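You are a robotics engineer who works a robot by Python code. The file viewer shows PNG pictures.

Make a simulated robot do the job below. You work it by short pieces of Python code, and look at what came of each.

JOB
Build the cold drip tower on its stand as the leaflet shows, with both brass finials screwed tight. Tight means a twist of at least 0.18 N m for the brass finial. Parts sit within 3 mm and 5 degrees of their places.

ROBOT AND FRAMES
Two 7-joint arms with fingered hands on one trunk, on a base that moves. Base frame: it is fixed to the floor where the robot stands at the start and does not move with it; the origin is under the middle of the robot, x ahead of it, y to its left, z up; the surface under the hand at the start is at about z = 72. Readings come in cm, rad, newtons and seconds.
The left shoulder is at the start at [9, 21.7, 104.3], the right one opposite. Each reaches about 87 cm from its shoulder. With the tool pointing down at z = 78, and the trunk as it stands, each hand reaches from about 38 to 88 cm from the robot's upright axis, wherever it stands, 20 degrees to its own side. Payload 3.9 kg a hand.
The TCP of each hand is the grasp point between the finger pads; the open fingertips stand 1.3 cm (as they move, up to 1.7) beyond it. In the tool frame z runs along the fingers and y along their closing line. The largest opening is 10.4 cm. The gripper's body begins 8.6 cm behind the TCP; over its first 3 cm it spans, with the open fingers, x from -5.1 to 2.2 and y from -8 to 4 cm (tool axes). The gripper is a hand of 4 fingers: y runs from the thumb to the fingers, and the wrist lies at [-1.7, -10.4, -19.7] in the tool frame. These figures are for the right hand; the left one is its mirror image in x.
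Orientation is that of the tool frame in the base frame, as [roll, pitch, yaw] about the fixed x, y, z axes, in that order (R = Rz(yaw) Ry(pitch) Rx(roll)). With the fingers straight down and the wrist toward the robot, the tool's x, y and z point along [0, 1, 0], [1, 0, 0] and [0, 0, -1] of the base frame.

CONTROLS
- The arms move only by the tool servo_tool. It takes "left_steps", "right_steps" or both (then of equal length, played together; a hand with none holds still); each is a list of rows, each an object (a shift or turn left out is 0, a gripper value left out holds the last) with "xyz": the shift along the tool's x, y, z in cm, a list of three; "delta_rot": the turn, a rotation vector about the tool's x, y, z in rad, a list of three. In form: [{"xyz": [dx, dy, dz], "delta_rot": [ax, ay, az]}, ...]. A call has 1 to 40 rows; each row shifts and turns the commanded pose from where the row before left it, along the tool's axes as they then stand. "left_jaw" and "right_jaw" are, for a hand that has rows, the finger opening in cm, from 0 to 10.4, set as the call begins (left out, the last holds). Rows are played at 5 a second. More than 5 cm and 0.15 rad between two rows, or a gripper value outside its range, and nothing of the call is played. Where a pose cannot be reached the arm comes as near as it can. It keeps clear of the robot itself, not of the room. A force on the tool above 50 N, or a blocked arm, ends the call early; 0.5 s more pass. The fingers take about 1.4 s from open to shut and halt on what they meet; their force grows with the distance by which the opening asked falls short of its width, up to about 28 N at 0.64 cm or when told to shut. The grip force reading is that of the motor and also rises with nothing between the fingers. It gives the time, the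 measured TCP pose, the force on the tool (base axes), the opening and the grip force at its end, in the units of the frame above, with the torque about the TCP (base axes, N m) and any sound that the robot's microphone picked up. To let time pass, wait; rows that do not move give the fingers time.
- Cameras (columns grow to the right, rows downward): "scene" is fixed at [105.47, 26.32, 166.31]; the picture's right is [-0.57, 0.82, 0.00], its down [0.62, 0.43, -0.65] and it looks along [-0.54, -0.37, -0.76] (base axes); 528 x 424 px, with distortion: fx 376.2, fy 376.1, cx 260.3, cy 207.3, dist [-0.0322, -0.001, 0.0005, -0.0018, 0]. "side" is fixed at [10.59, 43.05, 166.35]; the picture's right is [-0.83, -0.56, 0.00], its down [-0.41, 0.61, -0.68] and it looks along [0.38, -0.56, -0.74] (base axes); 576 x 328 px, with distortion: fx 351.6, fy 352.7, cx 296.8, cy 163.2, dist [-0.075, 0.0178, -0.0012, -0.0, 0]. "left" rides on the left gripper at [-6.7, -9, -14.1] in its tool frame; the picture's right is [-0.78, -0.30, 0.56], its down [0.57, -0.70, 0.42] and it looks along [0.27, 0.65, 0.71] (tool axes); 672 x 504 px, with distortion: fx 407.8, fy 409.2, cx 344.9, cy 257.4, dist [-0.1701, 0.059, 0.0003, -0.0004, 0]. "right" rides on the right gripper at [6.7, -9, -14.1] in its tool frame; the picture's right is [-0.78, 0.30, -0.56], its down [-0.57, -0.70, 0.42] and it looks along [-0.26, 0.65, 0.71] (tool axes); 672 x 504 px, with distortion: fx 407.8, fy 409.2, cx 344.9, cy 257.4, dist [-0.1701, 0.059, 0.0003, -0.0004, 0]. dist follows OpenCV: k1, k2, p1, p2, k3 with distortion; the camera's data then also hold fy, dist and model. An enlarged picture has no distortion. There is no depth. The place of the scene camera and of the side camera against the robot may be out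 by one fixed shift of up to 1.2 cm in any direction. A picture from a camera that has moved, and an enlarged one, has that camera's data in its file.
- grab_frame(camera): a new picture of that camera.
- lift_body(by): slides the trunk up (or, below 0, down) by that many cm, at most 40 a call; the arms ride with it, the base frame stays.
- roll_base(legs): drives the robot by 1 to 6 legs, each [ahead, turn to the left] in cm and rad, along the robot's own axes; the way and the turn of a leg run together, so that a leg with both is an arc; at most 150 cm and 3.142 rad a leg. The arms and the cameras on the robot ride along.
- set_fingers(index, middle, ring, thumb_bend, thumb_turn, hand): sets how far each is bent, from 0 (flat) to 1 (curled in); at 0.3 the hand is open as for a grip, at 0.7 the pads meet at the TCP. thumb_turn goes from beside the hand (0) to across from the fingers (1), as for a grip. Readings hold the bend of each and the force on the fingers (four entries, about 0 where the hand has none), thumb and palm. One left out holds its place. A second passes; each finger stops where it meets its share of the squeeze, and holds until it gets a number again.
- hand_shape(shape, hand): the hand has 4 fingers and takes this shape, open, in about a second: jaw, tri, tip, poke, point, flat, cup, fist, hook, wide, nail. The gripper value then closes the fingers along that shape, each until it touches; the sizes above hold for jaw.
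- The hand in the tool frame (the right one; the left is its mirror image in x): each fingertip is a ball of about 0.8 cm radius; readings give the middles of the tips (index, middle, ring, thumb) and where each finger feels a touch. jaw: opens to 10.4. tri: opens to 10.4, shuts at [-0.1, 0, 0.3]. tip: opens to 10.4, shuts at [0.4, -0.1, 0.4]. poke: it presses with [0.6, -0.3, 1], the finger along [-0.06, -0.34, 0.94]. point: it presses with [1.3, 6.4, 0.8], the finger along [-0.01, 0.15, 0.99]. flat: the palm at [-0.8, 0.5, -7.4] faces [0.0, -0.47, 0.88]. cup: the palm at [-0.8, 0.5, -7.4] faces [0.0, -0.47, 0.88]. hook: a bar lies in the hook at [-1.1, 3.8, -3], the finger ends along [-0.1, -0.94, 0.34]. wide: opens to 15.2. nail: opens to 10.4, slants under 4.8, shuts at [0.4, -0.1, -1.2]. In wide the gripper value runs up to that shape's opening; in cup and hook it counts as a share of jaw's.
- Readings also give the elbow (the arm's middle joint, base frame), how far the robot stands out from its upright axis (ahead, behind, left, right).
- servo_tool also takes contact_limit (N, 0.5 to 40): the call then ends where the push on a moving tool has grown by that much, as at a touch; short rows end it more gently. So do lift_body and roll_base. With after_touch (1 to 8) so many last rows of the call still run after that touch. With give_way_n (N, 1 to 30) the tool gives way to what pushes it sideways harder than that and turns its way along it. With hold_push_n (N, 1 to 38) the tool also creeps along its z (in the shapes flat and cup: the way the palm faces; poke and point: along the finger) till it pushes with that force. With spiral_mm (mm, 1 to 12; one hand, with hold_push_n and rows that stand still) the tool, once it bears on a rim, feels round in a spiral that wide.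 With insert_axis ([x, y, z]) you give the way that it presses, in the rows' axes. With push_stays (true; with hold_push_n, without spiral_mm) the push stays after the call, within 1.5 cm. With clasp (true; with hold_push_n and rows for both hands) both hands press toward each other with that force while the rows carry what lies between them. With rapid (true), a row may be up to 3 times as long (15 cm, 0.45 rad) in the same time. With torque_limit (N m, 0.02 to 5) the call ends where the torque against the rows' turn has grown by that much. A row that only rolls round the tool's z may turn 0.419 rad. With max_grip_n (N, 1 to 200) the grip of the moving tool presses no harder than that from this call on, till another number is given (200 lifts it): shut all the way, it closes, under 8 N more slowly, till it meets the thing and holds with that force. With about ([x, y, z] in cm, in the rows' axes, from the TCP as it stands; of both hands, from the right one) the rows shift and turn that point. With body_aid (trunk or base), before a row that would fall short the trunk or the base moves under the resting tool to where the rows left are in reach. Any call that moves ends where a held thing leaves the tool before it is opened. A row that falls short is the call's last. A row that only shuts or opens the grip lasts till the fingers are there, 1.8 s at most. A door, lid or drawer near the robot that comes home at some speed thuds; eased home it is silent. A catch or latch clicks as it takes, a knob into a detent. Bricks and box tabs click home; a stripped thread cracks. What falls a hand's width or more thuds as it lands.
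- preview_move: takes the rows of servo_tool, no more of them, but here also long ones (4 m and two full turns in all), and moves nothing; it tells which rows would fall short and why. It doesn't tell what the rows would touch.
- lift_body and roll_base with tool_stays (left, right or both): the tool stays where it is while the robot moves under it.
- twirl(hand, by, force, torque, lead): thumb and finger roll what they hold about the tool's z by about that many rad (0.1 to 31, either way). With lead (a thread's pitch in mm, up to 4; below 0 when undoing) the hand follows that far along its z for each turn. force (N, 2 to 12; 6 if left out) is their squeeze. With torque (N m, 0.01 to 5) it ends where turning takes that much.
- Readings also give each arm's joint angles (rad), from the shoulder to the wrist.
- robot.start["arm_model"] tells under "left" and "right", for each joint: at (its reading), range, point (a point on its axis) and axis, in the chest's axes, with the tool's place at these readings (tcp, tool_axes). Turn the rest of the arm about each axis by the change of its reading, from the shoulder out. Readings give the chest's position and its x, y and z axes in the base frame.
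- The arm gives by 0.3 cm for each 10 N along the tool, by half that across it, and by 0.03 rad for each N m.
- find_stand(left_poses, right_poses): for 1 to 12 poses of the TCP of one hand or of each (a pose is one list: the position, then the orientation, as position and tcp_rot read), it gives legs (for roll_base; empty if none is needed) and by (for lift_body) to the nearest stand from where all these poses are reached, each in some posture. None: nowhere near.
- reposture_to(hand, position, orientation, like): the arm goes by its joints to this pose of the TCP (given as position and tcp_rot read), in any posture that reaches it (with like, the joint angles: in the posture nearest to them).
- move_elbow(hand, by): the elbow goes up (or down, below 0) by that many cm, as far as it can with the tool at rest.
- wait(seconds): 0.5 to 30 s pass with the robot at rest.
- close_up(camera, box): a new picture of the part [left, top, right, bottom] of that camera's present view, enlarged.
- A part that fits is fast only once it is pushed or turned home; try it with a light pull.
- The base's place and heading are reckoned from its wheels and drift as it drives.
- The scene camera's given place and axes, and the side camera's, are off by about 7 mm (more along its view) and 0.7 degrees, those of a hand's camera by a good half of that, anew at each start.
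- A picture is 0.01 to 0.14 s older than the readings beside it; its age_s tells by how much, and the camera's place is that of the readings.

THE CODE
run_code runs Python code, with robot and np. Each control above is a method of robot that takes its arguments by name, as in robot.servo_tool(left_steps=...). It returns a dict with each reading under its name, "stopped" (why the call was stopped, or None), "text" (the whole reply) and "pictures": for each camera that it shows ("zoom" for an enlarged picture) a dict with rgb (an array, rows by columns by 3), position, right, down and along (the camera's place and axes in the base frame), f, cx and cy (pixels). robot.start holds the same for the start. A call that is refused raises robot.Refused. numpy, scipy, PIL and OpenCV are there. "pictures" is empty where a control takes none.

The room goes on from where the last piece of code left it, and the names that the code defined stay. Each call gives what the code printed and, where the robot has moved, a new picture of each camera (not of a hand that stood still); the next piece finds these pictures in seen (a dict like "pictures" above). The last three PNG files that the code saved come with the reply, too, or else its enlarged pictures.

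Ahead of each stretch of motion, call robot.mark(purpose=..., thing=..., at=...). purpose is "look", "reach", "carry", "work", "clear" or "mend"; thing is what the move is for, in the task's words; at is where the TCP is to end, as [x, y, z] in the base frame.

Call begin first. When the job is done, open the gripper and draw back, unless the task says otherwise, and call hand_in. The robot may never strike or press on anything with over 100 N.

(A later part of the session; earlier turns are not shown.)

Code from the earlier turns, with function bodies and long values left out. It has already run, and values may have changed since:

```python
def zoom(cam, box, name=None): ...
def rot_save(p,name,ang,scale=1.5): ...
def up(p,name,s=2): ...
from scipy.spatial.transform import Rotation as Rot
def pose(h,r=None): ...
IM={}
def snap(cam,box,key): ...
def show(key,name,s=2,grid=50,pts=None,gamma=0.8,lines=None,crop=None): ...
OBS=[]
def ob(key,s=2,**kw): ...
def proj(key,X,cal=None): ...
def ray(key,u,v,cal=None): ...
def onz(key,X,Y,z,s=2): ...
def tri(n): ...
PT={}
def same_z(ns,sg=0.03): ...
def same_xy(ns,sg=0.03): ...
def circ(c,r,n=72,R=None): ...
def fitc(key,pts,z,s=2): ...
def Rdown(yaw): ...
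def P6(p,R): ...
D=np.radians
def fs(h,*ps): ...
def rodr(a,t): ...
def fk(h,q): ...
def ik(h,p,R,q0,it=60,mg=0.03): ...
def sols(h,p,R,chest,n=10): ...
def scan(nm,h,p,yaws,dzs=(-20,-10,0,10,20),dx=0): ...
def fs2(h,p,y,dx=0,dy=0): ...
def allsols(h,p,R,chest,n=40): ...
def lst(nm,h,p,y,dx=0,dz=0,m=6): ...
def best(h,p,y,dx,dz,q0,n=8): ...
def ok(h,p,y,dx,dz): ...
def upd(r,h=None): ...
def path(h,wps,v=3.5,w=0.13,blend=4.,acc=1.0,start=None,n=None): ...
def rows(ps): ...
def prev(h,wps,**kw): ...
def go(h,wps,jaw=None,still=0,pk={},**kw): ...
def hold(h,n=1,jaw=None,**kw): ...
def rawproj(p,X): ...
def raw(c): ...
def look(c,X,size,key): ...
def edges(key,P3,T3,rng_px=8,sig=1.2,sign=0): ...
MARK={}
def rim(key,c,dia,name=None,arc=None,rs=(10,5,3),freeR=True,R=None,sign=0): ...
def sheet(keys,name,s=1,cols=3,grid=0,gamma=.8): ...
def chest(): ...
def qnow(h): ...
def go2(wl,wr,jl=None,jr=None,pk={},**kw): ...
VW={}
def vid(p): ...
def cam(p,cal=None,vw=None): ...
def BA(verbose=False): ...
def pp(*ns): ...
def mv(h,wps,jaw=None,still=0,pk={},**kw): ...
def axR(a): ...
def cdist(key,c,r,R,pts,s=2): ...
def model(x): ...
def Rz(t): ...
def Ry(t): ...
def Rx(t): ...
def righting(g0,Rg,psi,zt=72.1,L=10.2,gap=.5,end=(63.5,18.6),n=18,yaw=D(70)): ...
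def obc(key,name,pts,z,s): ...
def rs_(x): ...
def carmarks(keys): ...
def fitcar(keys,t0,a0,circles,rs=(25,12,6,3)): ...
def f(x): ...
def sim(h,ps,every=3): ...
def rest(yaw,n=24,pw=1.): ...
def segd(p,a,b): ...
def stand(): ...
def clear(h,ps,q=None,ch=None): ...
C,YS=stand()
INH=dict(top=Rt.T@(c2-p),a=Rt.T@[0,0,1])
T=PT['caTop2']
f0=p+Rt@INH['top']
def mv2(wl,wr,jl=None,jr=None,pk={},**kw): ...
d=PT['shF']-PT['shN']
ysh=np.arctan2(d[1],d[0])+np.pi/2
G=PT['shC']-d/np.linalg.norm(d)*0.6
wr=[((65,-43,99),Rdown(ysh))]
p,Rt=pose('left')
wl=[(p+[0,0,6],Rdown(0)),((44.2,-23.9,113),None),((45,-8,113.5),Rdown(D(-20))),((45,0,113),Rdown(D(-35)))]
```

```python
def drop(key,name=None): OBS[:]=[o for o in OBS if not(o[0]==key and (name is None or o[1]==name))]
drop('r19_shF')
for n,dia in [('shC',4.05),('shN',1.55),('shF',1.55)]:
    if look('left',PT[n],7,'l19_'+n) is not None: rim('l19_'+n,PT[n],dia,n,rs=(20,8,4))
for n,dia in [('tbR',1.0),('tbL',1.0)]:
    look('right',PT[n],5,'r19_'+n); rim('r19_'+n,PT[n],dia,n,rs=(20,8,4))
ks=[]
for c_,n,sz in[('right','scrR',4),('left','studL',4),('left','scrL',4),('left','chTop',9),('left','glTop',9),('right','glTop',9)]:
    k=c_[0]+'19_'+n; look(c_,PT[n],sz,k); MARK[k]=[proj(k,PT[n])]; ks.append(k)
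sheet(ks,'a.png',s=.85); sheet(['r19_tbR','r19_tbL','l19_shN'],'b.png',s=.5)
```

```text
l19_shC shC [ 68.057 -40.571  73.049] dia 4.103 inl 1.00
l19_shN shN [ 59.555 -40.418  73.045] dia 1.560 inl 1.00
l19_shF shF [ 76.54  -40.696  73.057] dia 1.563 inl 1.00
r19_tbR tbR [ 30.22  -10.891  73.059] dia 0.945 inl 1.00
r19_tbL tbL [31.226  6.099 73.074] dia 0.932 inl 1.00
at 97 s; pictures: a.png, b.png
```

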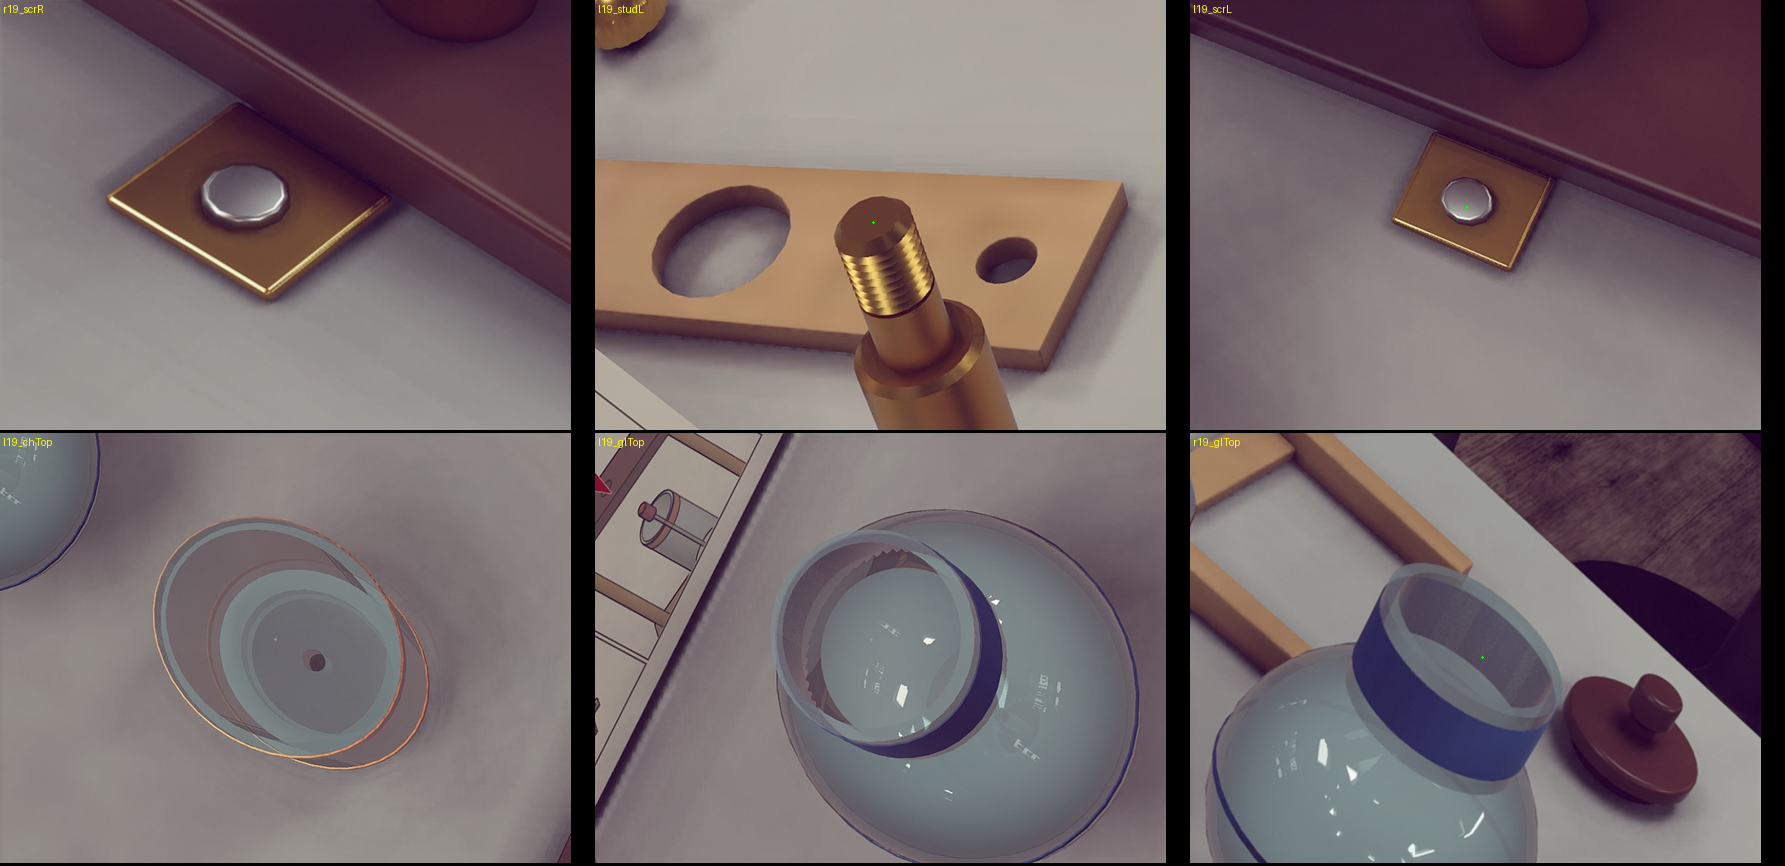

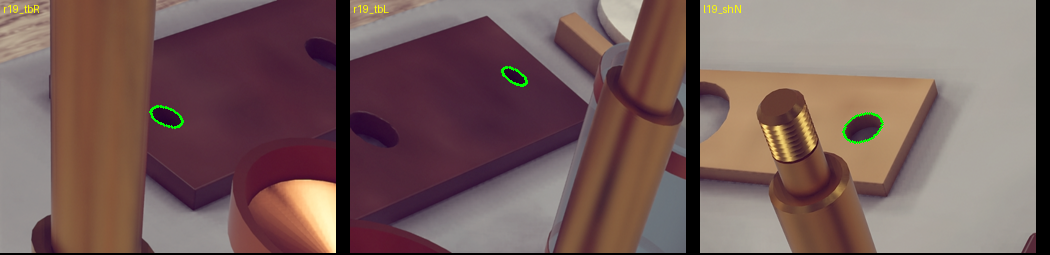

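```python
ob('r19_scrR',s=.85,scrR=(245,191)); ob('l19_studL',s=.85,studL=(872-595,221)); ob('l19_scrL',s=.85,scrL=(1466-1190,198))
ob('l19_glTop',s=.85,glTop=(877-595,636-433)); ob('r19_glTop',s=.85,glTop=(1473-1190,640-433),lidTop=(1659-1190,691-433))
rim('l19_chTop',PT['chTop'],5.0,None,rs=(8,4,3)); ob('l19_chTop',s=.85,chTop=(277,636-433))
BA(); pp('studL','studR','shC','shN','shF','tbR','tbL','chTop','glTop','lidTop'); print({k:np.round(np.r_[v[:3],v[3:]*1000],2).tolist() for k,v in VW.items() if k[0] in('left','right')})
r=upd(robot.lift_body(by=-17))
for n,dia in [('shC',4.05),('shN',1.55)]:
    if look('right',PT[n],7,'r20_'+n) is not None: rim('r20_'+n,PT[n],dia,n,rs=(25,10,4))
```

```text
l19_chTop None [40.652 -1.247 81.502] dia 4.991 inl 0.91
rms 0.70 [('l0_car', 'lidTop', [3.2, -0.3]), ('l0_car', 'lfBL', [-3.1, 1.1])]
scene [-1.547 -0.146 -0.541] [ 0.102  0.177 -0.492]
side [-0.618 -0.714 -0.395] [ 0.081 -0.131 -0.115]
left [ 0.053  0.113 -0.334] [-0.091  0.019  0.151]
right [ 0.181  0.027 -0.123] [-0.176  0.12   0.322]
studL [ 44.529 -15.379 107.391]
studR [ 43.77  -32.365 107.37 ]
shC [ 67.727 -40.408  73.072]
shN [ 59.235 -40.244  73.065]
shF [ 76.224 -40.566  73.081]
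tbR [ 30.459 -11.091  73.144]
tbL [31.508  5.864 73.171]
chTop [40.386 -1.022 81.616]
glTop [50.625 -1.669 84.834]
lidTop [53.605 20.659 75.422]
{('left', np.float64(49.45), np.float64(9.45), np.float64(135.08)): [0.01, 0.02, 0.1, -1.14, -1.28, -0.6], ('left', np.float64(53.91), np.float64(9.66), np.float64(135.14)): [-0.01, 0.01, 0.0, -0.81, -0.18, -0.17], ('left', np.float64(54.31), np.float64(11.07), np.float64(121.68)): [0.01, -0.01, 0.01, 0.55, -0.8, -0.36], ('right', np.float64(45.17), np.float64(-19.88), np.float64(135.89)): [-0.09, -0.08, -0.07, -1.65, -0.23, 1.4], ('right', np.float64(49.3), np.float64(-37.07), np.float64(130.3)): [-0.02, -0.01, -0.0, 0.66, -1.87, 0.45], ('right', np.float64(49.56), np.float64(-19.73), np.float64(135.83)): [0.0, -0.0, 0.0, 0.41, 0.09, -0.35], ('right', np.float64(47.99), np.float64(-51.81), np.float64(114.13)): [0.0, -0.02, 0.01, 0.43, 0.39, 0.62], ('left', np.float64(42.16), np.float64(23.58), np.float64(85.56)): [0.0, -0.04, 0.03, 2.4, 0.16, -0.54], ('left', np.float64(35.63), np.float64(-30.82), np.float64(125.06)): [-0.02, 0.05, -0.02, -0.38, 0.22, -0.48], ('left', np.float64(33.81), np.float64(-0.34), np.float64(127.21)): [-0.0, -0.01, -0.03, -0.79, 0.7, 2.8], ('left', np.float64(41.85), np.float64(4.96), np.float64(92.83)): [0.01, 0.01, -0.0, -0.24, 0.37, -0.06], ('right', np.float64(57.93), np.float64(-51.71), np.float64(113.16)): [0.02, 0.04, -0.01, -1.28, 1.55, -0.76]}
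left t 99.2 p [44.83, -0.07, 95.97] rpy [3.139, 0.003, 0.966] F [0.7, -0.2, 0.4] T [0.0, 0.04, -0.05] open 7.82 gf 0.1 ff [0.0, 0.0, 0.1, 0.1, 0.1, 0.1] q [1.13, 0.88, -0.65, 2.51, 1.2, -1.68, 1.06] chest [4.43, 0.06, 101.66]
right t 99.2 p [64.88, -42.84, 82.12] rpy [3.141, 0.001, 3.124] F [-1.0, -0.5, -0.1] T [0.03, -0.02, -0.02] open 7.2 gf 0.0 ff [0.1, 0.0, 0.0, 0.0, 0.0, 0.0] q [0.97, 1.06, -0.46, 0.93, 1.79, -1.81, -1.47] chest [4.43, 0.06, 101.66]
r20_shC shC [ 67.866 -40.362  73.072] dia 4.084 inl 0.86
r20_shN shN [ 59.393 -40.185  73.065] dia 1.554 inl 0.99
at 99 s; pictures: scene, right, left, side, 422_zoom.png, 423_zoom.png
```

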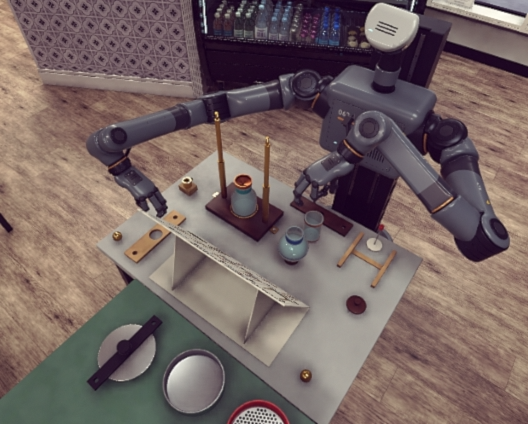

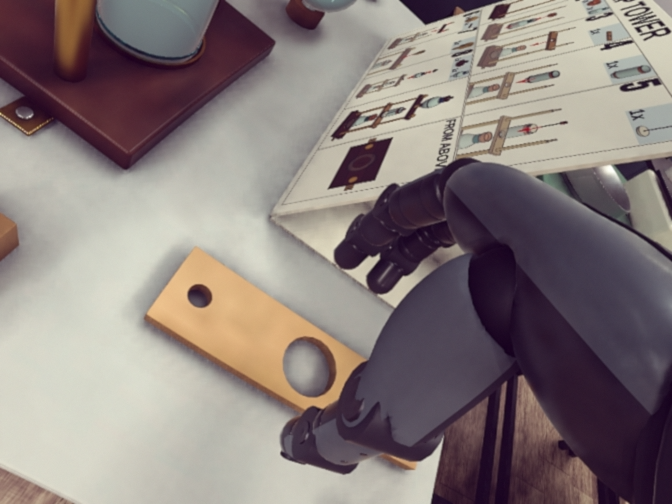

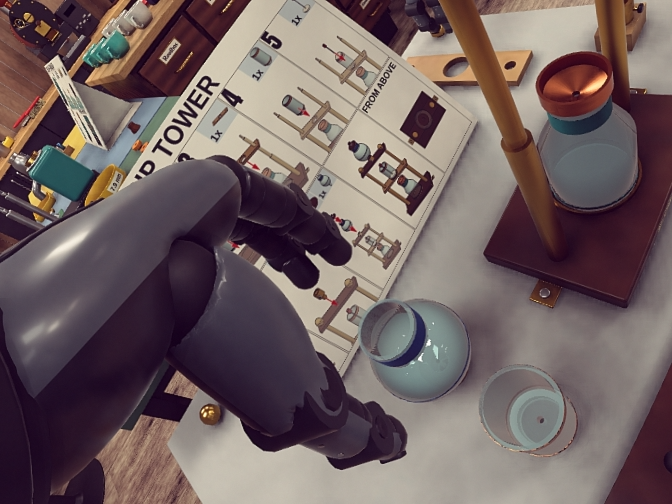

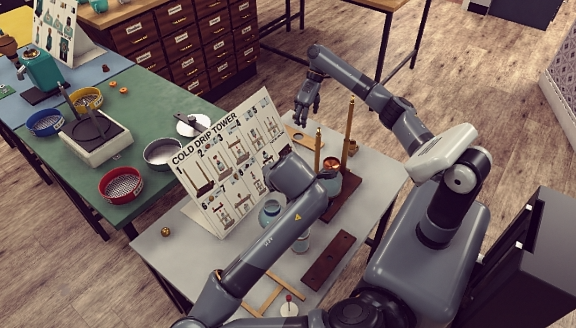

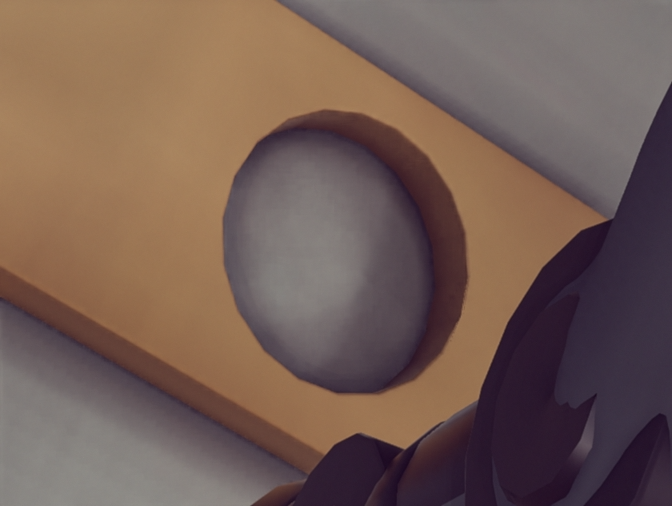

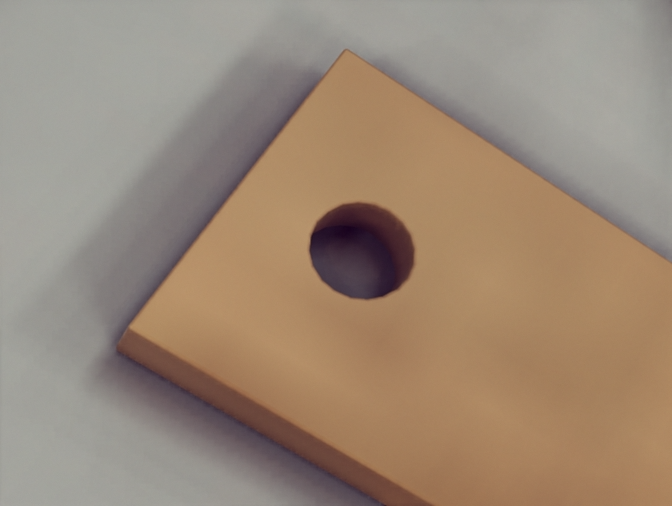

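```python
BA(); d=PT['shF']-PT['shN']; ysh=np.arctan2(d[1],d[0])+np.pi/2; G=PT['shC']-d/np.linalg.norm(d)*0.7; print(G,np.degrees(ysh),PT['shC'])
Rs=Rdown(ysh)@Rx(-.018)
clear('right',path('right',[((G[0],G[1],76.5),Rs),((G[0],G[1],73.2),Rs)],v=1))
prev('right',[((G[0],G[1],76.5),Rs),((G[0],G[1],73.0),Rs)])
r=mv('right',[((G[0],G[1],78),Rs),((G[0],G[1],75.8),Rs)],pk=dict(v=1.2,acc=.3,blend=2))
p,Rt=pose('right'); print(np.round(p+np.array(r['right_fingertips'])@Rt.T,2))
r=mv('right',[((G[0],G[1],72.9),Rs)],pk=dict(v=.25,acc=.25),contact_limit=2.5)
p,Rt=pose('right'); print(np.round(p+np.array(r['right_fingertips'])@Rt.T,2))
look('right',G,12,'r21'); look('scene',G,12,'s21'); look('side',G,12,'d21'); sheet(['r21','s21','d21'],'a.png',s=.85)
```

```text
rms 0.70 [('l0_car', 'lidTop', [3.2, -0.3]), ('l0_car', 'lfBL', [-3.1, 1.1])]
scene [-1.488 -0.175 -0.521] [ 0.086  0.157 -0.503]
side [-0.616 -0.714 -0.377] [ 0.081 -0.145 -0.12 ]
left [ 0.027  0.124 -0.33 ] [-0.095  0.014  0.147]
right [ 0.136 -0.036 -0.138] [-0.179  0.127  0.29 ]
[ 67.035 -40.349  73.098] 88.92450987149226 [ 67.734 -40.362  73.098]
min link-axis to post 10.7 max err 0.02 min|q6| 1.69 max q step 0.03 end q [ 0.99  0.88 -0.53  0.71  1.71 -1.69 -1.62] elbow [ 35. -39.  96.]
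6 rows: every row is in reach
right fingertips at the last pose, as now bent (base frame): [[66.0, -35.9, 72.6], [68.2, -35.9, 72.6], [70.0, -41.3, 78.3], [66.9, -45.0, 72.5]]
right t 101.5 p [67.05, -40.42, 75.58] rpy [3.126, 0.0, 3.125] F [-1.0, 0.7, 0.1] T [0.0, 0.01, 0.0] open 7.2 gf 0.1 ff [0.1, 0.0, 0.0, 0.0, 0.0, 0.0] q [0.99, 0.92, -0.5, 0.78, 1.72, -1.72, -1.57] chest [4.46, 0.05, 101.65]
extra {"right joints allow a turn about the tool's z of": [4.189, -0.175]}
[[ 66.03 -35.91  75.26]
 [ 68.25 -35.9   75.31]
 [ 70.08 -41.24  80.96]
 [ 66.99 -45.03  75.16]]
right t 104.6 p [67.04, -40.36, 73.19] rpy [3.128, 0.0, 3.125] F [-0.5, -0.1, 1.5] T [-0.04, 0.01, -0.02] open 7.23 gf 0.0 ff [0.1, 0.1, 0.0, 0.0, 0.6, 0.0] q [0.97, 0.88, -0.51, 0.73, 1.7, -1.69, -1.61] chest [4.44, 0.06, 101.65]
STOPPED: stopped in row 12 (right hand): the force on the tool changed by as much as was asked; the commanded pose now lies on the row's line, as far along as the tool got
extra {'right_touch': [None, None, None, [0.43, -5.24, 1.21]], "right joints allow a turn about the tool's z of": [4.189, 0.0], 'stopped in row 12 (right hand)': "the force on the tool changed by as much as was asked; the commanded pose now lies on the row's line, as far along as the tool got"}
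[[ 66.02 -35.85  72.86]
 [ 68.24 -35.85  72.91]
 [ 70.07 -41.17  78.57]
 [ 66.98 -44.97  72.78]]
at 105 s; pictures: scene, right, side, a.png
```

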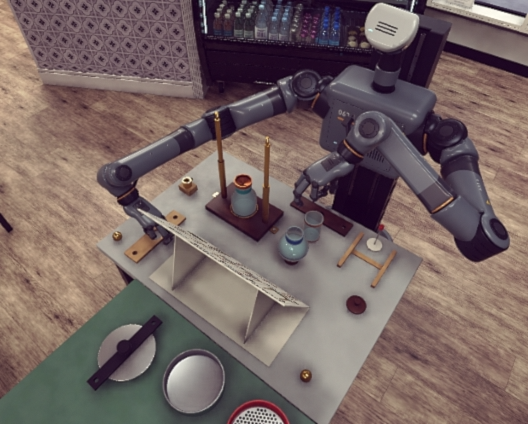

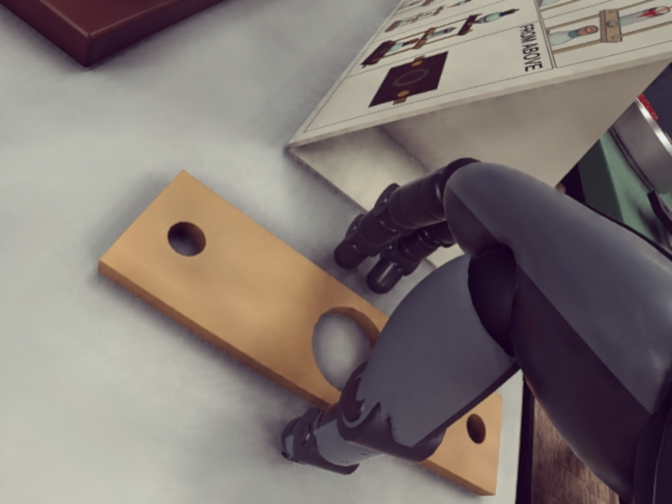

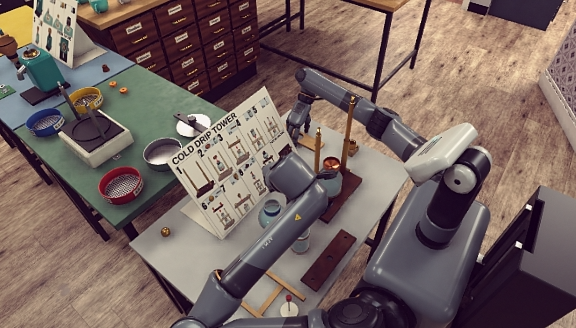

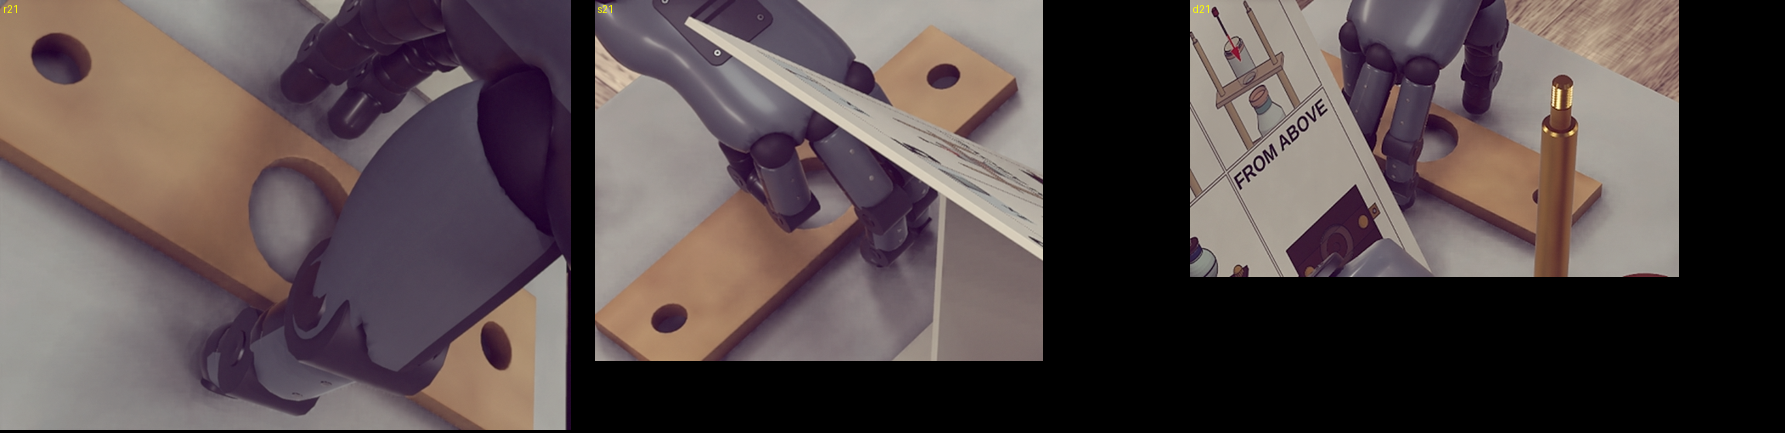

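```python
for n in['shN','shF']:
    look('right',PT[n],5,'r21_'+n); rim('r21_'+n,PT[n],1.55,n,rs=(25,10,4))
r=hold('right',1,jaw=0,max_grip_n=18); print(r['right_fingertips'])
p,Rt=pose('right'); HOL={}
for n in['shN','shF']:
    look('right',PT[n],5,'r22_'+n); c,_=rim('r22_'+n,PT[n],1.55,None,rs=(30,10,4)); HOL[n]=Rt.T@(c-p)
HOL['n']=Rt.T@[0,0,1]; print(HOL)
```

```text
r21_shN shN [ 59.379 -40.283  73.092] dia 1.554 inl 0.99
r21_shF shF [ 76.33  -40.634  73.109] dia 1.562 inl 0.87
right t 105.5 p [67.08, -40.33, 73.38] rpy [3.123, -0.006, 3.117] F [-0.5, -0.5, 2.2] T [-0.09, 0.02, -0.03] open 5.37 gf 0.0 ff [1.3, 0.2, 0.0, 0.0, 3.3, 0.0] q [0.98, 0.88, -0.51, 0.72, 1.7, -1.7, -1.6] chest [4.44, 0.06, 101.65]
extra {'left_mean force': [-0.14, 0.04, 0.09], 'right_mean force': [-0.25, -0.57, 1.28], 'right_touch': [[0.98, 2.57, 0.41], None, None, [0.21, -3.71, 0.78]], "right joints allow a turn about the tool's z of": [4.189, 0.0]}
[[1.02, 3.32, 0.35], [-1.15, 3.29, 0.45], [-3.04, -0.69, -5.39], [-0.1, -3.66, 0.28]]
r22_shN None [ 59.285 -40.471  73.092] dia 1.558 inl 0.95
r22_shF None [ 76.184 -40.748  73.109] dia 1.552 inl 0.92
{'shN': array([ 7.787, -0.339,  0.328]), 'shF': array([-9.113, -0.198,  0.213]), 'n': array([ 0.006,  0.019, -1.   ])}
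at 105 s; pictures: scene, right, side, 438_zoom.png, 441_zoom.png, 442_zoom.png
```

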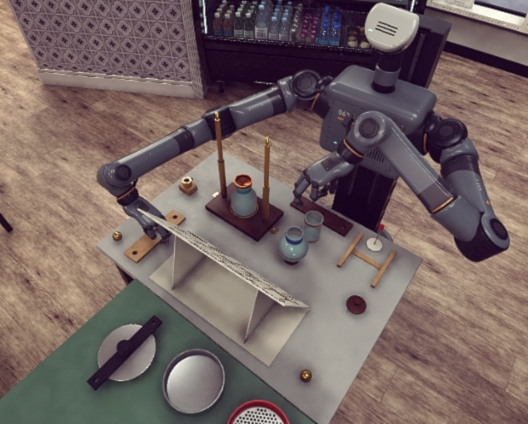

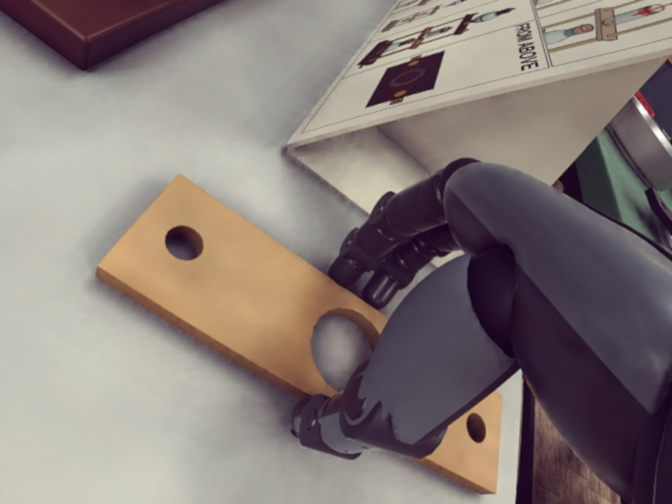

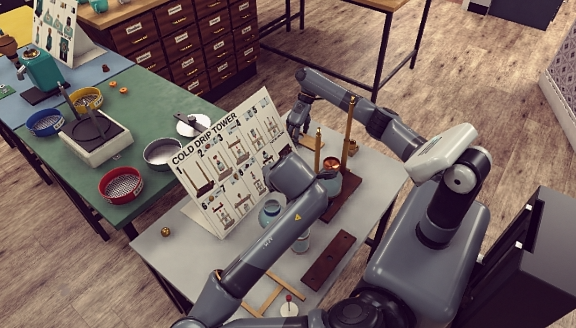

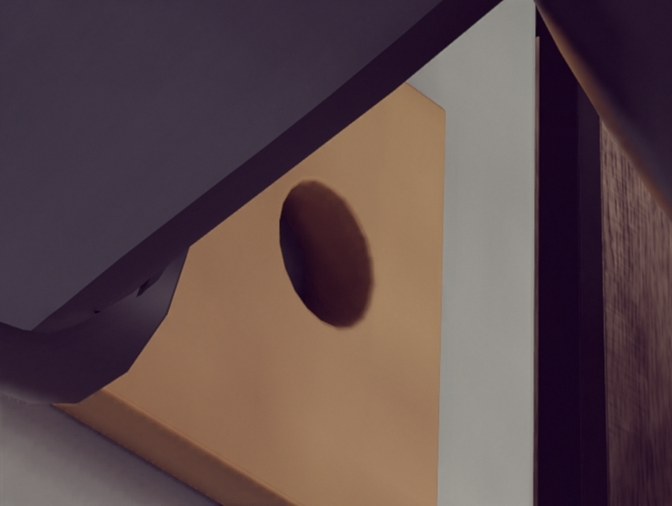

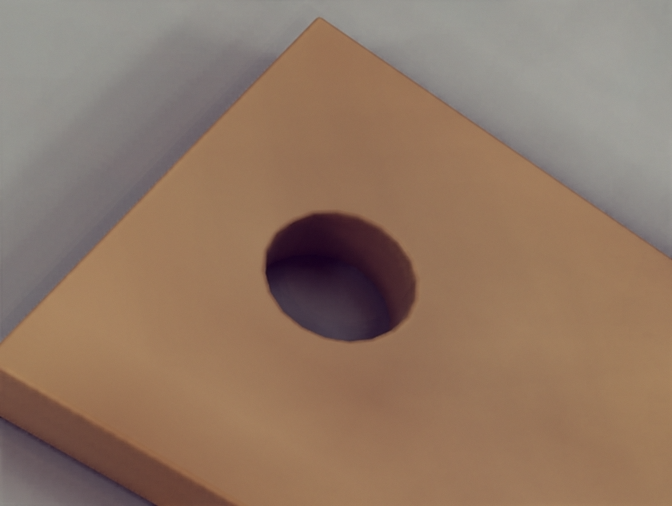

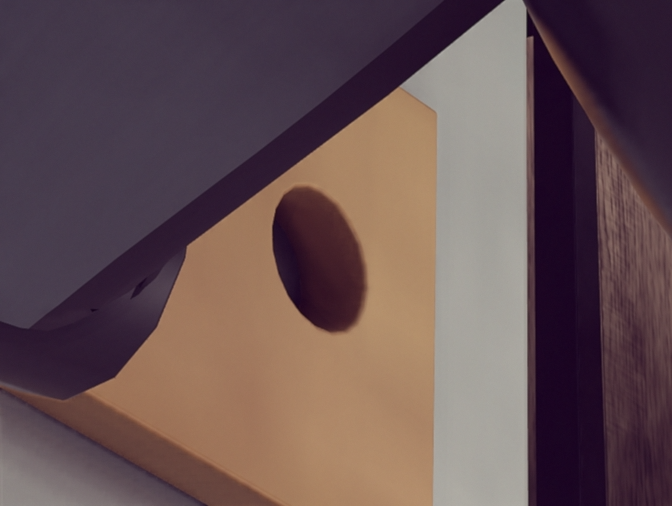

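```python
r=hold('right',5,jaw=0,max_grip_n=18); print(r['right_fingertips'])
p,Rt=pose('right'); print(np.round(p+np.array(r['right_fingertips'])@Rt.T,2))
look('right',G,10,'r23'); look('scene',G,10,'s23'); sheet(['r23','s23'],'a.png',s=1.1)
```

```text
right t 106.7 p [67.03, -40.25, 73.19] rpy [3.125, -0.006, 3.117] F [-0.6, -0.8, 1.9] T [-0.14, 0.02, 0.01] open 4.9 gf 18.3 ff [9.0, 7.8, 0.1, 0.1, 19.7, 0.1] q [0.97, 0.88, -0.5, 0.73, 1.7, -1.7, -1.6] chest [4.43, 0.07, 101.65]
extra {'left_mean force': [-0.06, -0.07, -0.03], 'right_mean force': [0.07, -0.46, 2.27], 'right_touch': [[1.04, 2.6, 0.4], [-1.1, 2.62, 0.4], None, [0.0, -3.16, 0.39]], "right joints allow a turn about the tool's z of": [4.189, 0.0]}
[[1.09, 3.07, 0.48], [-1.03, 3.21, 0.37], [-3.01, -0.63, -6.31], [-0.13, -3.5, 0.26]]
[[ 66.01 -37.15  72.77]
 [ 68.14 -37.06  72.87]
 [ 70.06 -41.06  79.47]
 [ 67.07 -43.75  72.87]]
at 107 s; pictures: scene, right, side, a.png
```

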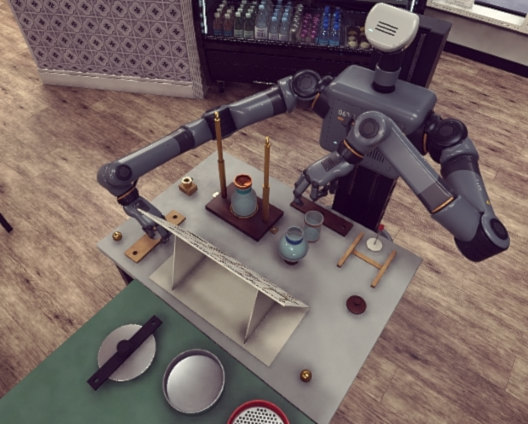

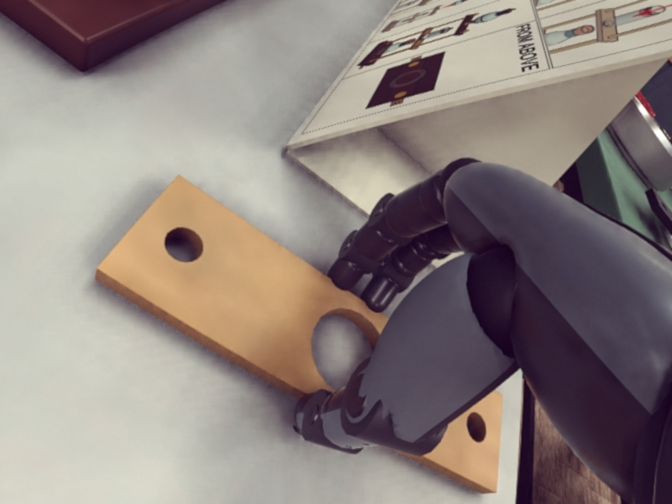

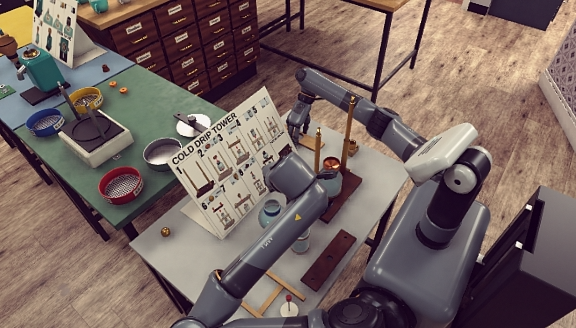

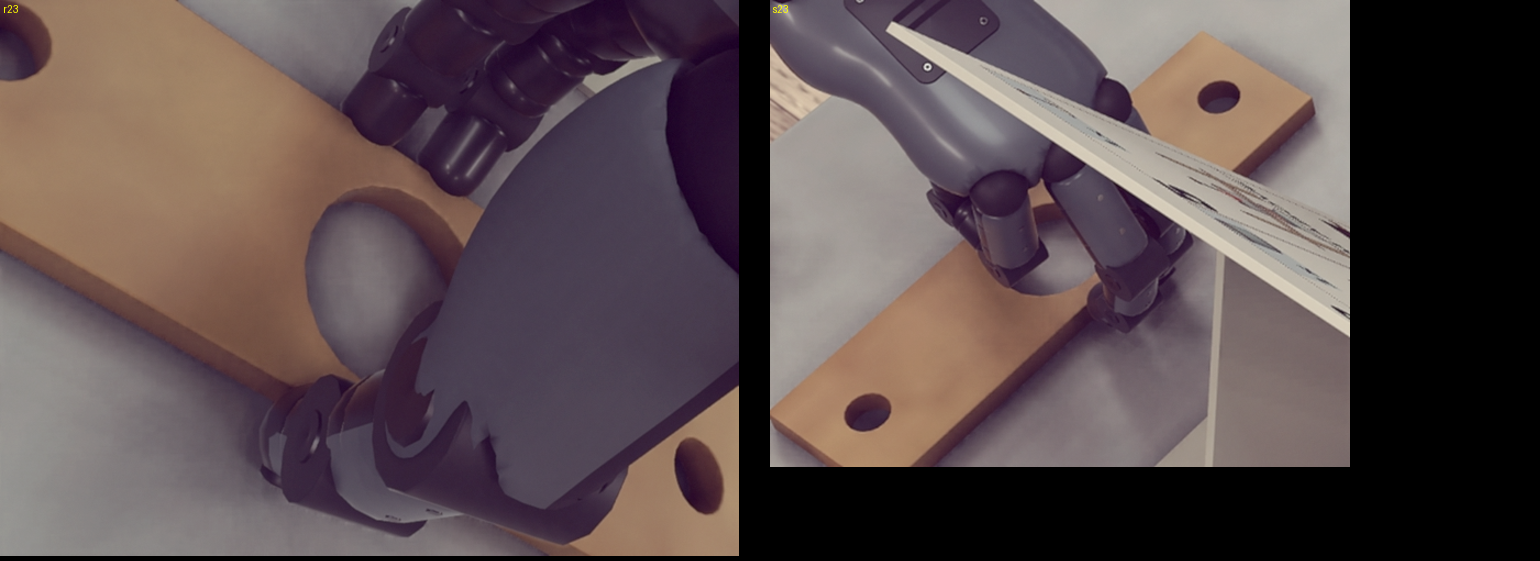

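```python
C,YS=stand(); p,Rt=pose('right')
def test(dx,dz,yaw=YS,sg=-1):
    ch=np.array([dx,0,102.2+dz]); q=qnow('right'); 
    wps=[((60+dx-4.5,-42,73.2+dz+8),Rs),((50,-36,112),Rdown(D(45) if sg<0 else D(135))),((C[0],C[1]-.6,112),Rdown(yaw)),((C[0],C[1]-.6,90.5),None)]
    ps=path('right',wps,start=(p+[dx-4.5,0,dz+.5],Rt),v=2.5); E=[];Q=[]
    for pp_,RR in ps[1:]:
        q,e=ik('right',pp_-ch,RR,q,mg=0.02,it=30); E.append(e);Q.append(q)
    Q=np.array(Q); return round(max(E),2),np.round(Q[:,3].max(),2),np.round(np.abs(Q[:,5]).max(),2),np.round(np.abs(Q[:,5]).min(),2),np.round(q,2)
for dx,dz in[(4.5,30),(4.5,45),(0,45),(0,30),(0,10),(-3,10),(-3,30),(-6,0),(-6,10),(-6,20),(-9,16)]: print(dx,dz,test(dx,dz))
for dx,dz in[(4.5,30),(4.5,45)]: print('rev',dx,dz,test(dx,dz,YS+np.pi,1))
```

```text
4.5 30 (np.float64(4.91), np.float64(2.49), np.float64(1.72), np.float64(0.65), array([-1.13,  2.55,  0.15,  2.28, -0.25, -0.65,  2.64]))
4.5 45 (np.float64(0.02), np.float64(2.45), np.float64(1.72), np.float64(0.53), array([-0.29,  0.7 , -0.67,  1.78, -0.28, -0.69,  1.09]))
0 45 (np.float64(0.02), np.float64(2.34), np.float64(1.72), np.float64(0.66), array([-0.15,  0.7 , -0.71,  1.7 , -0.18, -0.71,  1.09]))
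0 30 (np.float64(4.81), np.float64(2.49), np.float64(1.72), np.float64(0.56), array([-1.13,  2.55,  0.22,  2.19, -0.16, -0.56,  2.58]))
0 10 (np.float64(1.92), np.float64(2.49), np.float64(1.73), np.float64(0.88), array([-1.13,  2.01,  0.83,  2.49,  0.8 , -0.88,  1.47]))
-3 10 (np.float64(0.02), np.float64(2.49), np.float64(1.73), np.float64(0.79), array([-0.76,  2.12,  0.48,  2.46,  0.82, -0.79,  1.55]))
-3 30 (np.float64(0.01), np.float64(2.49), np.float64(1.72), np.float64(0.73), array([-0.02,  1.02, -0.68,  2.13,  0.14, -1.02,  1.1 ]))
-6 0 (np.float64(0.01), np.float64(2.45), np.float64(1.73), np.float64(1.22), array([ 0.7 ,  1.7 , -0.55,  2.45,  1.19, -1.22,  1.17]))
-6 10 (np.float64(0.01), np.float64(2.46), np.float64(1.73), np.float64(1.15), array([ 0.46,  1.55, -0.66,  2.43,  0.8 , -1.15,  1.24]))
-6 20 (np.float64(0.01), np.float64(2.45), np.float64(1.73), np.float64(1.03), array([ 0.3 ,  1.34, -0.78,  2.3 ,  0.46, -1.08,  1.25]))
-9 16 (np.float64(0.01), np.float64(2.35), np.float64(1.73), np.float64(1.13), array([ 0.45,  1.35, -0.77,  2.26,  0.62, -1.13,  1.19]))
rev 4.5 30 (np.float64(0.01), np.float64(2.08), np.float64(1.99), np.float64(1.69), array([ 0.69,  1.04, -1.05,  1.85,  1.65, -1.74, -2.2 ]))
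rev 4.5 45 (np.float64(0.01), np.float64(1.93), np.float64(1.98), np.float64(1.67), array([ 0.5 ,  0.68, -1.01,  1.37,  1.29, -1.67, -2.44]))
at 107 s; pictures: none, as the robot has not moved
```

```python
def test2(dz,zt):
    ch=np.array([4.45,0,102.2+dz]); q=qnow('right'); st=p+[0,0,dz+.55]
    wps=[((55,-36,zt+1.5),Rdown(D(50))),((C[0],C[1]-.65,zt+1.),Rdown(YS)),((C[0],C[1]-.65,90.5),None)]
    ps=path('right',wps,start=(st,Rt),v=2.); i=clear('right',ps,q=q,ch=ch); print(dz,zt,'max q4',i[:,6].max().round(2)); return ps
for dz in (39.4,42,44): ps=test2(dz,110)
print(robot.find_stand(right_poses=[P6([C[0],C[1]-.65,z-42.5],Rdown(YS)) for z in (111,100,91)])['text'])
```

```text
min link-axis to post 12.2 max err 0.01 min|q6| 0.66 max q step 0.82 end q [-0.47  0.38 -0.39  1.99 -0.14 -0.84  0.55] elbow [  0. -31. 116.]
39.4 110 max q4 2.51
min link-axis to post 12.2 max err 0.01 min|q6| 0.67 max q step 0.28 end q [-0.3   0.78 -0.68  1.9  -0.23 -0.76  1.11] elbow [  5. -41. 123.]
42 110 max q4 2.48
min link-axis to post 12.2 max err 0.02 min|q6| 0.67 max q step 0.29 end q [-0.31  0.7  -0.65  1.82 -0.25 -0.71  1.06] elbow [  5. -39. 124.]
44 110 max q4 2.43
legs: []
by: 0.0
at 107 s; pictures: scene, side
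```

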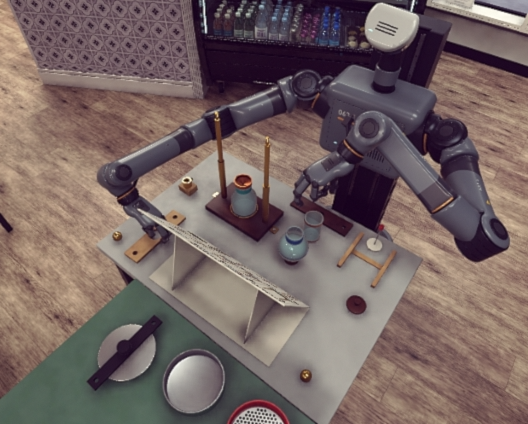

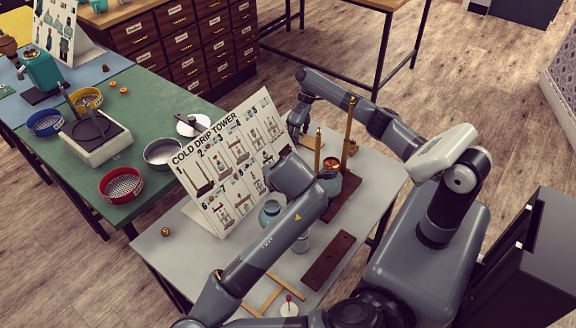

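```python
robot.mark(purpose='carry',thing='shelf',at=[float(C[0]),float(C[1]-.65),91.3])
def holes(tag,dia,names,rs=(25,10,4),h='right',c_=None,sz=5):
    p,Rt=pose(h); c_=c_ or h; out={}
    for n in names:
        X=p+Rt@HOL[n]; k=c_[0]+tag+'_'+n
        if look(c_,X,sz,k) is not None: out[n]=rim(k,X,dia,None,rs=rs,R=axR(Rt@HOL['n']))[0]
    return out
p,Rt=pose('right')
for n in['shN','shF']:
    look('right',PT[n],5,'r23_'+n); c,_=rim('r23_'+n,PT[n],1.55,None,rs=(30,10,4)); HOL[n]=Rt.T@(c-p)
HOL['n']=Rt.T@[0,0,1]; print(HOL)
r=upd(robot.lift_body(by=5),'right')
o=holes('24',1.55,['shN','shF']); p,Rt=pose('right'); print({n:Rt.T@(c-p) for n,c in o.items()})
assert r['right_finger forces'][4]>10 and all(np.linalg.norm(Rt.T@(c-p)-HOL[n])<.6 for n,c in o.items())
r=upd(robot.lift_body(by=39.5))
o=holes('25',1.55,['shN','shF']); p,Rt=pose('right'); print({n:Rt.T@(c-p) for n,c in o.items()})
sheet(['r25_shN','r25_shF'],'a.png',s=.6)
```

```text
r23_shN None [ 59.234 -40.35   73.092] dia 1.559 inl 0.97
r23_shF None [ 76.164 -40.516  73.109] dia 1.557 inl 0.92
{'shN': array([ 7.791, -0.294,  0.14 ]), 'shF': array([-9.138, -0.042,  0.026]), 'n': array([ 0.006,  0.017, -1.   ])}
right t 108.0 p [66.96, -40.36, 78.13] rpy [3.12, -0.005, 3.116] F [-0.8, -0.3, -1.0] T [0.01, 0.01, -0.01] open 4.9 gf 17.8 ff [9.4, 8.0, 0.1, 0.0, 17.3, 0.1] q [0.98, 0.88, -0.51, 0.72, 1.7, -1.7, -1.6] chest [4.41, -0.08, 106.52]
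extra {'right_touch': [[1.01, 2.67, 0.43], [-1.02, 2.72, 0.4], None, [-0.1, -3.01, 0.32]]}
r24_shN None [ 59.271 -40.569  78.023] dia 1.537 inl 0.92
r24_shF None [ 76.094 -40.68   78.058] dia 1.556 inl 0.87
{'shN': array([ 7.681, -0.408,  0.137]), 'shF': array([-9.139, -0.087,  0.025])}
left t 114.0 p [45.0, -0.19, 140.44] rpy [3.139, 0.003, 0.966] F [-0.8, 0.3, 0.5] T [0.0, 0.03, -0.01] open 7.82 gf 0.0 ff [0.1, 0.1, 0.1, 0.0, 0.1, 0.1] q [1.12, 0.88, -0.65, 2.52, 1.2, -1.68, 1.06] chest [4.53, -0.03, 146.16]
right t 114.0 p [67.03, -40.4, 117.56] rpy [3.12, -0.005, 3.116] F [0.7, 0.6, -1.2] T [0.01, 0.01, -0.02] open 4.77 gf 17.8 ff [9.1, 7.7, 0.1, 0.0, 16.8, 0.1] q [0.97, 0.88, -0.5, 0.73, 1.7, -1.69, -1.6] chest [4.53, -0.03, 146.16]
extra {'right_touch': [[0.97, 2.57, 0.36], [-1.02, 2.58, 0.45], None, [0.08, -3.04, 0.24]]}
r25_shN None [ 59.278 -40.383 117.454] dia 1.560 inl 0.88
r25_shF None [ 76.254 -40.846 117.487] dia 1.557 inl 0.93
{'shN': array([ 7.749, -0.184,  0.141]), 'shF': array([-9.232, -0.21 ,  0.022])}
at 114 s; pictures: scene, right, left, side, a.png
```

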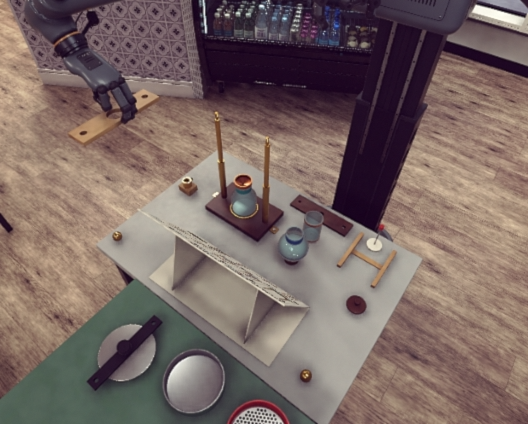

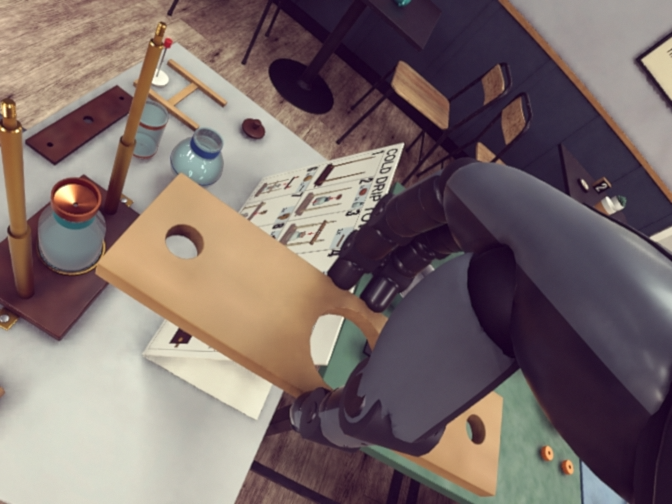

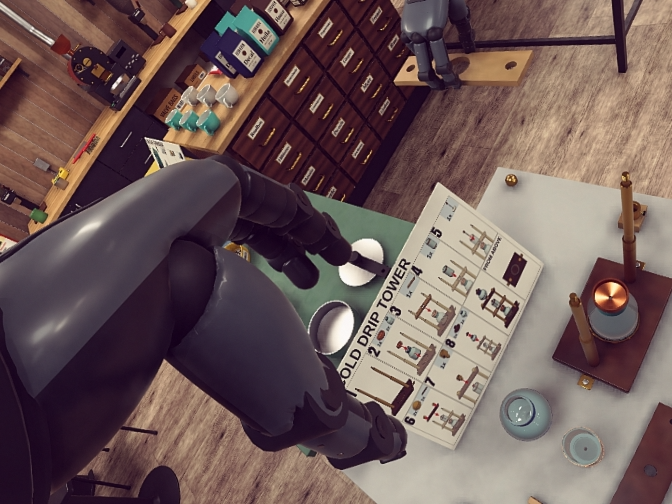

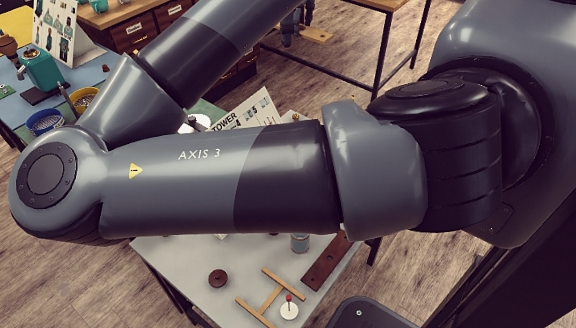

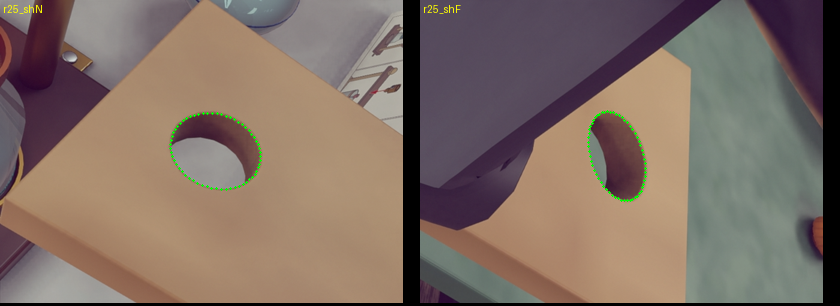

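```python
seenv={}
for k,p_ in IM.items():
    if 'tp' in p_ and vid(p_) not in seenv:
        seenv[vid(p_)]=1; A=np.array([p_['right'],p_['down'],p_['along']]).T
        print(k,np.round(p_['tR'].T@(p_['position']-p_['tp']),2),np.round(Rot.from_matrix(p_['tR'].T@A).as_rotvec(),4))
ks=[]
for c_,n,sz in[('right','studL',3),('right','studR',3),('right','scrR',3),('left','studL',3),('left','studR',3),('left','scrL',3)]:
    k=c_[0]+'25_'+n; look(c_,PT[n],sz,k); MARK[k]=[proj(k,PT[n])]; ks.append(k)
sheet(ks,'a.png',s=.8)
```

```text
r0_shelf [  6.57  -9.05 -14.22] [-0.632  0.821  2.44 ]
l0_car [ -6.87  -9.06 -14.35] [-0.628 -0.82  -2.441]
r1_shC [  6.83  -9.18 -14.1 ] [-0.631  0.822  2.443]
l1_car [ -6.72  -9.02 -14.43] [-0.627 -0.819 -2.44 ]
r2_shC [  6.65  -9.08 -14.23] [-0.631  0.823  2.439]
l2_car [ -6.6   -9.07 -14.27] [-0.627 -0.82  -2.441]
r3_shC [  6.66  -9.08 -14.14] [-0.626  0.82   2.44 ]
l3_car [ -6.76  -8.97 -14.03] [-0.625 -0.805 -2.445]
l3_fin [ -6.68  -9.1  -14.04] [-0.624 -0.802 -2.447]
l4_car [ -6.86  -9.15 -14.18] [-0.624 -0.8   -2.446]
l5_car [ -6.83  -9.03 -14.15] [-0.632 -0.818 -2.442]
l6_car [ -6.49  -9.02 -14.23] [-0.626 -0.819 -2.441]
l7 [ -6.61  -8.88 -14.18] [-0.626 -0.823 -2.439]
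l8 [ -6.88  -8.85 -14.14] [-0.628 -0.822 -2.438]
l9 [ -6.73  -9.   -14.  ] [-0.628 -0.822 -2.439]
l10 [ -6.8   -9.05 -14.19] [-0.628 -0.821 -2.438]
l11 [ -6.83  -8.89 -14.08] [-0.627 -0.819 -2.44 ]
l12 [ -6.79  -8.91 -14.27] [-0.626 -0.82  -2.44 ]
l13 [ -6.88  -8.95 -14.27] [-0.631 -0.823 -2.438]
l14 [ -6.87  -8.98 -14.21] [-0.632 -0.819 -2.439]
l15_fu [ -6.65  -9.03 -14.26] [-0.626 -0.821 -2.441]
l16 [ -6.67  -8.99 -14.17] [-0.626 -0.821 -2.44 ]
l17 [ -6.86  -8.9  -14.18] [-0.63  -0.822 -2.442]
l18 [ -6.97  -8.96 -14.26] [-0.627 -0.82  -2.441]
r19_shC [  6.9   -8.95 -13.99] [-0.627  0.821  2.44 ]
l19_shC [ -6.64  -8.97 -14.17] [-0.628 -0.822 -2.439]
r20_shC [  6.57  -8.91 -14.14] [-0.625  0.819  2.441]
r21 [  6.67  -8.97 -14.19] [-0.631  0.821  2.44 ]
r22_shN [  6.76  -9.11 -14.07] [-0.627  0.822  2.44 ]
r23 [  6.82  -8.99 -14.27] [-0.63   0.822  2.44 ]
r24_shN [  6.71  -8.98 -14.15] [-0.628  0.82   2.44 ]
r25_shN [  6.71  -9.04 -14.32] [-0.629  0.82   2.44 ]
at 114 s; pictures: a.png
```

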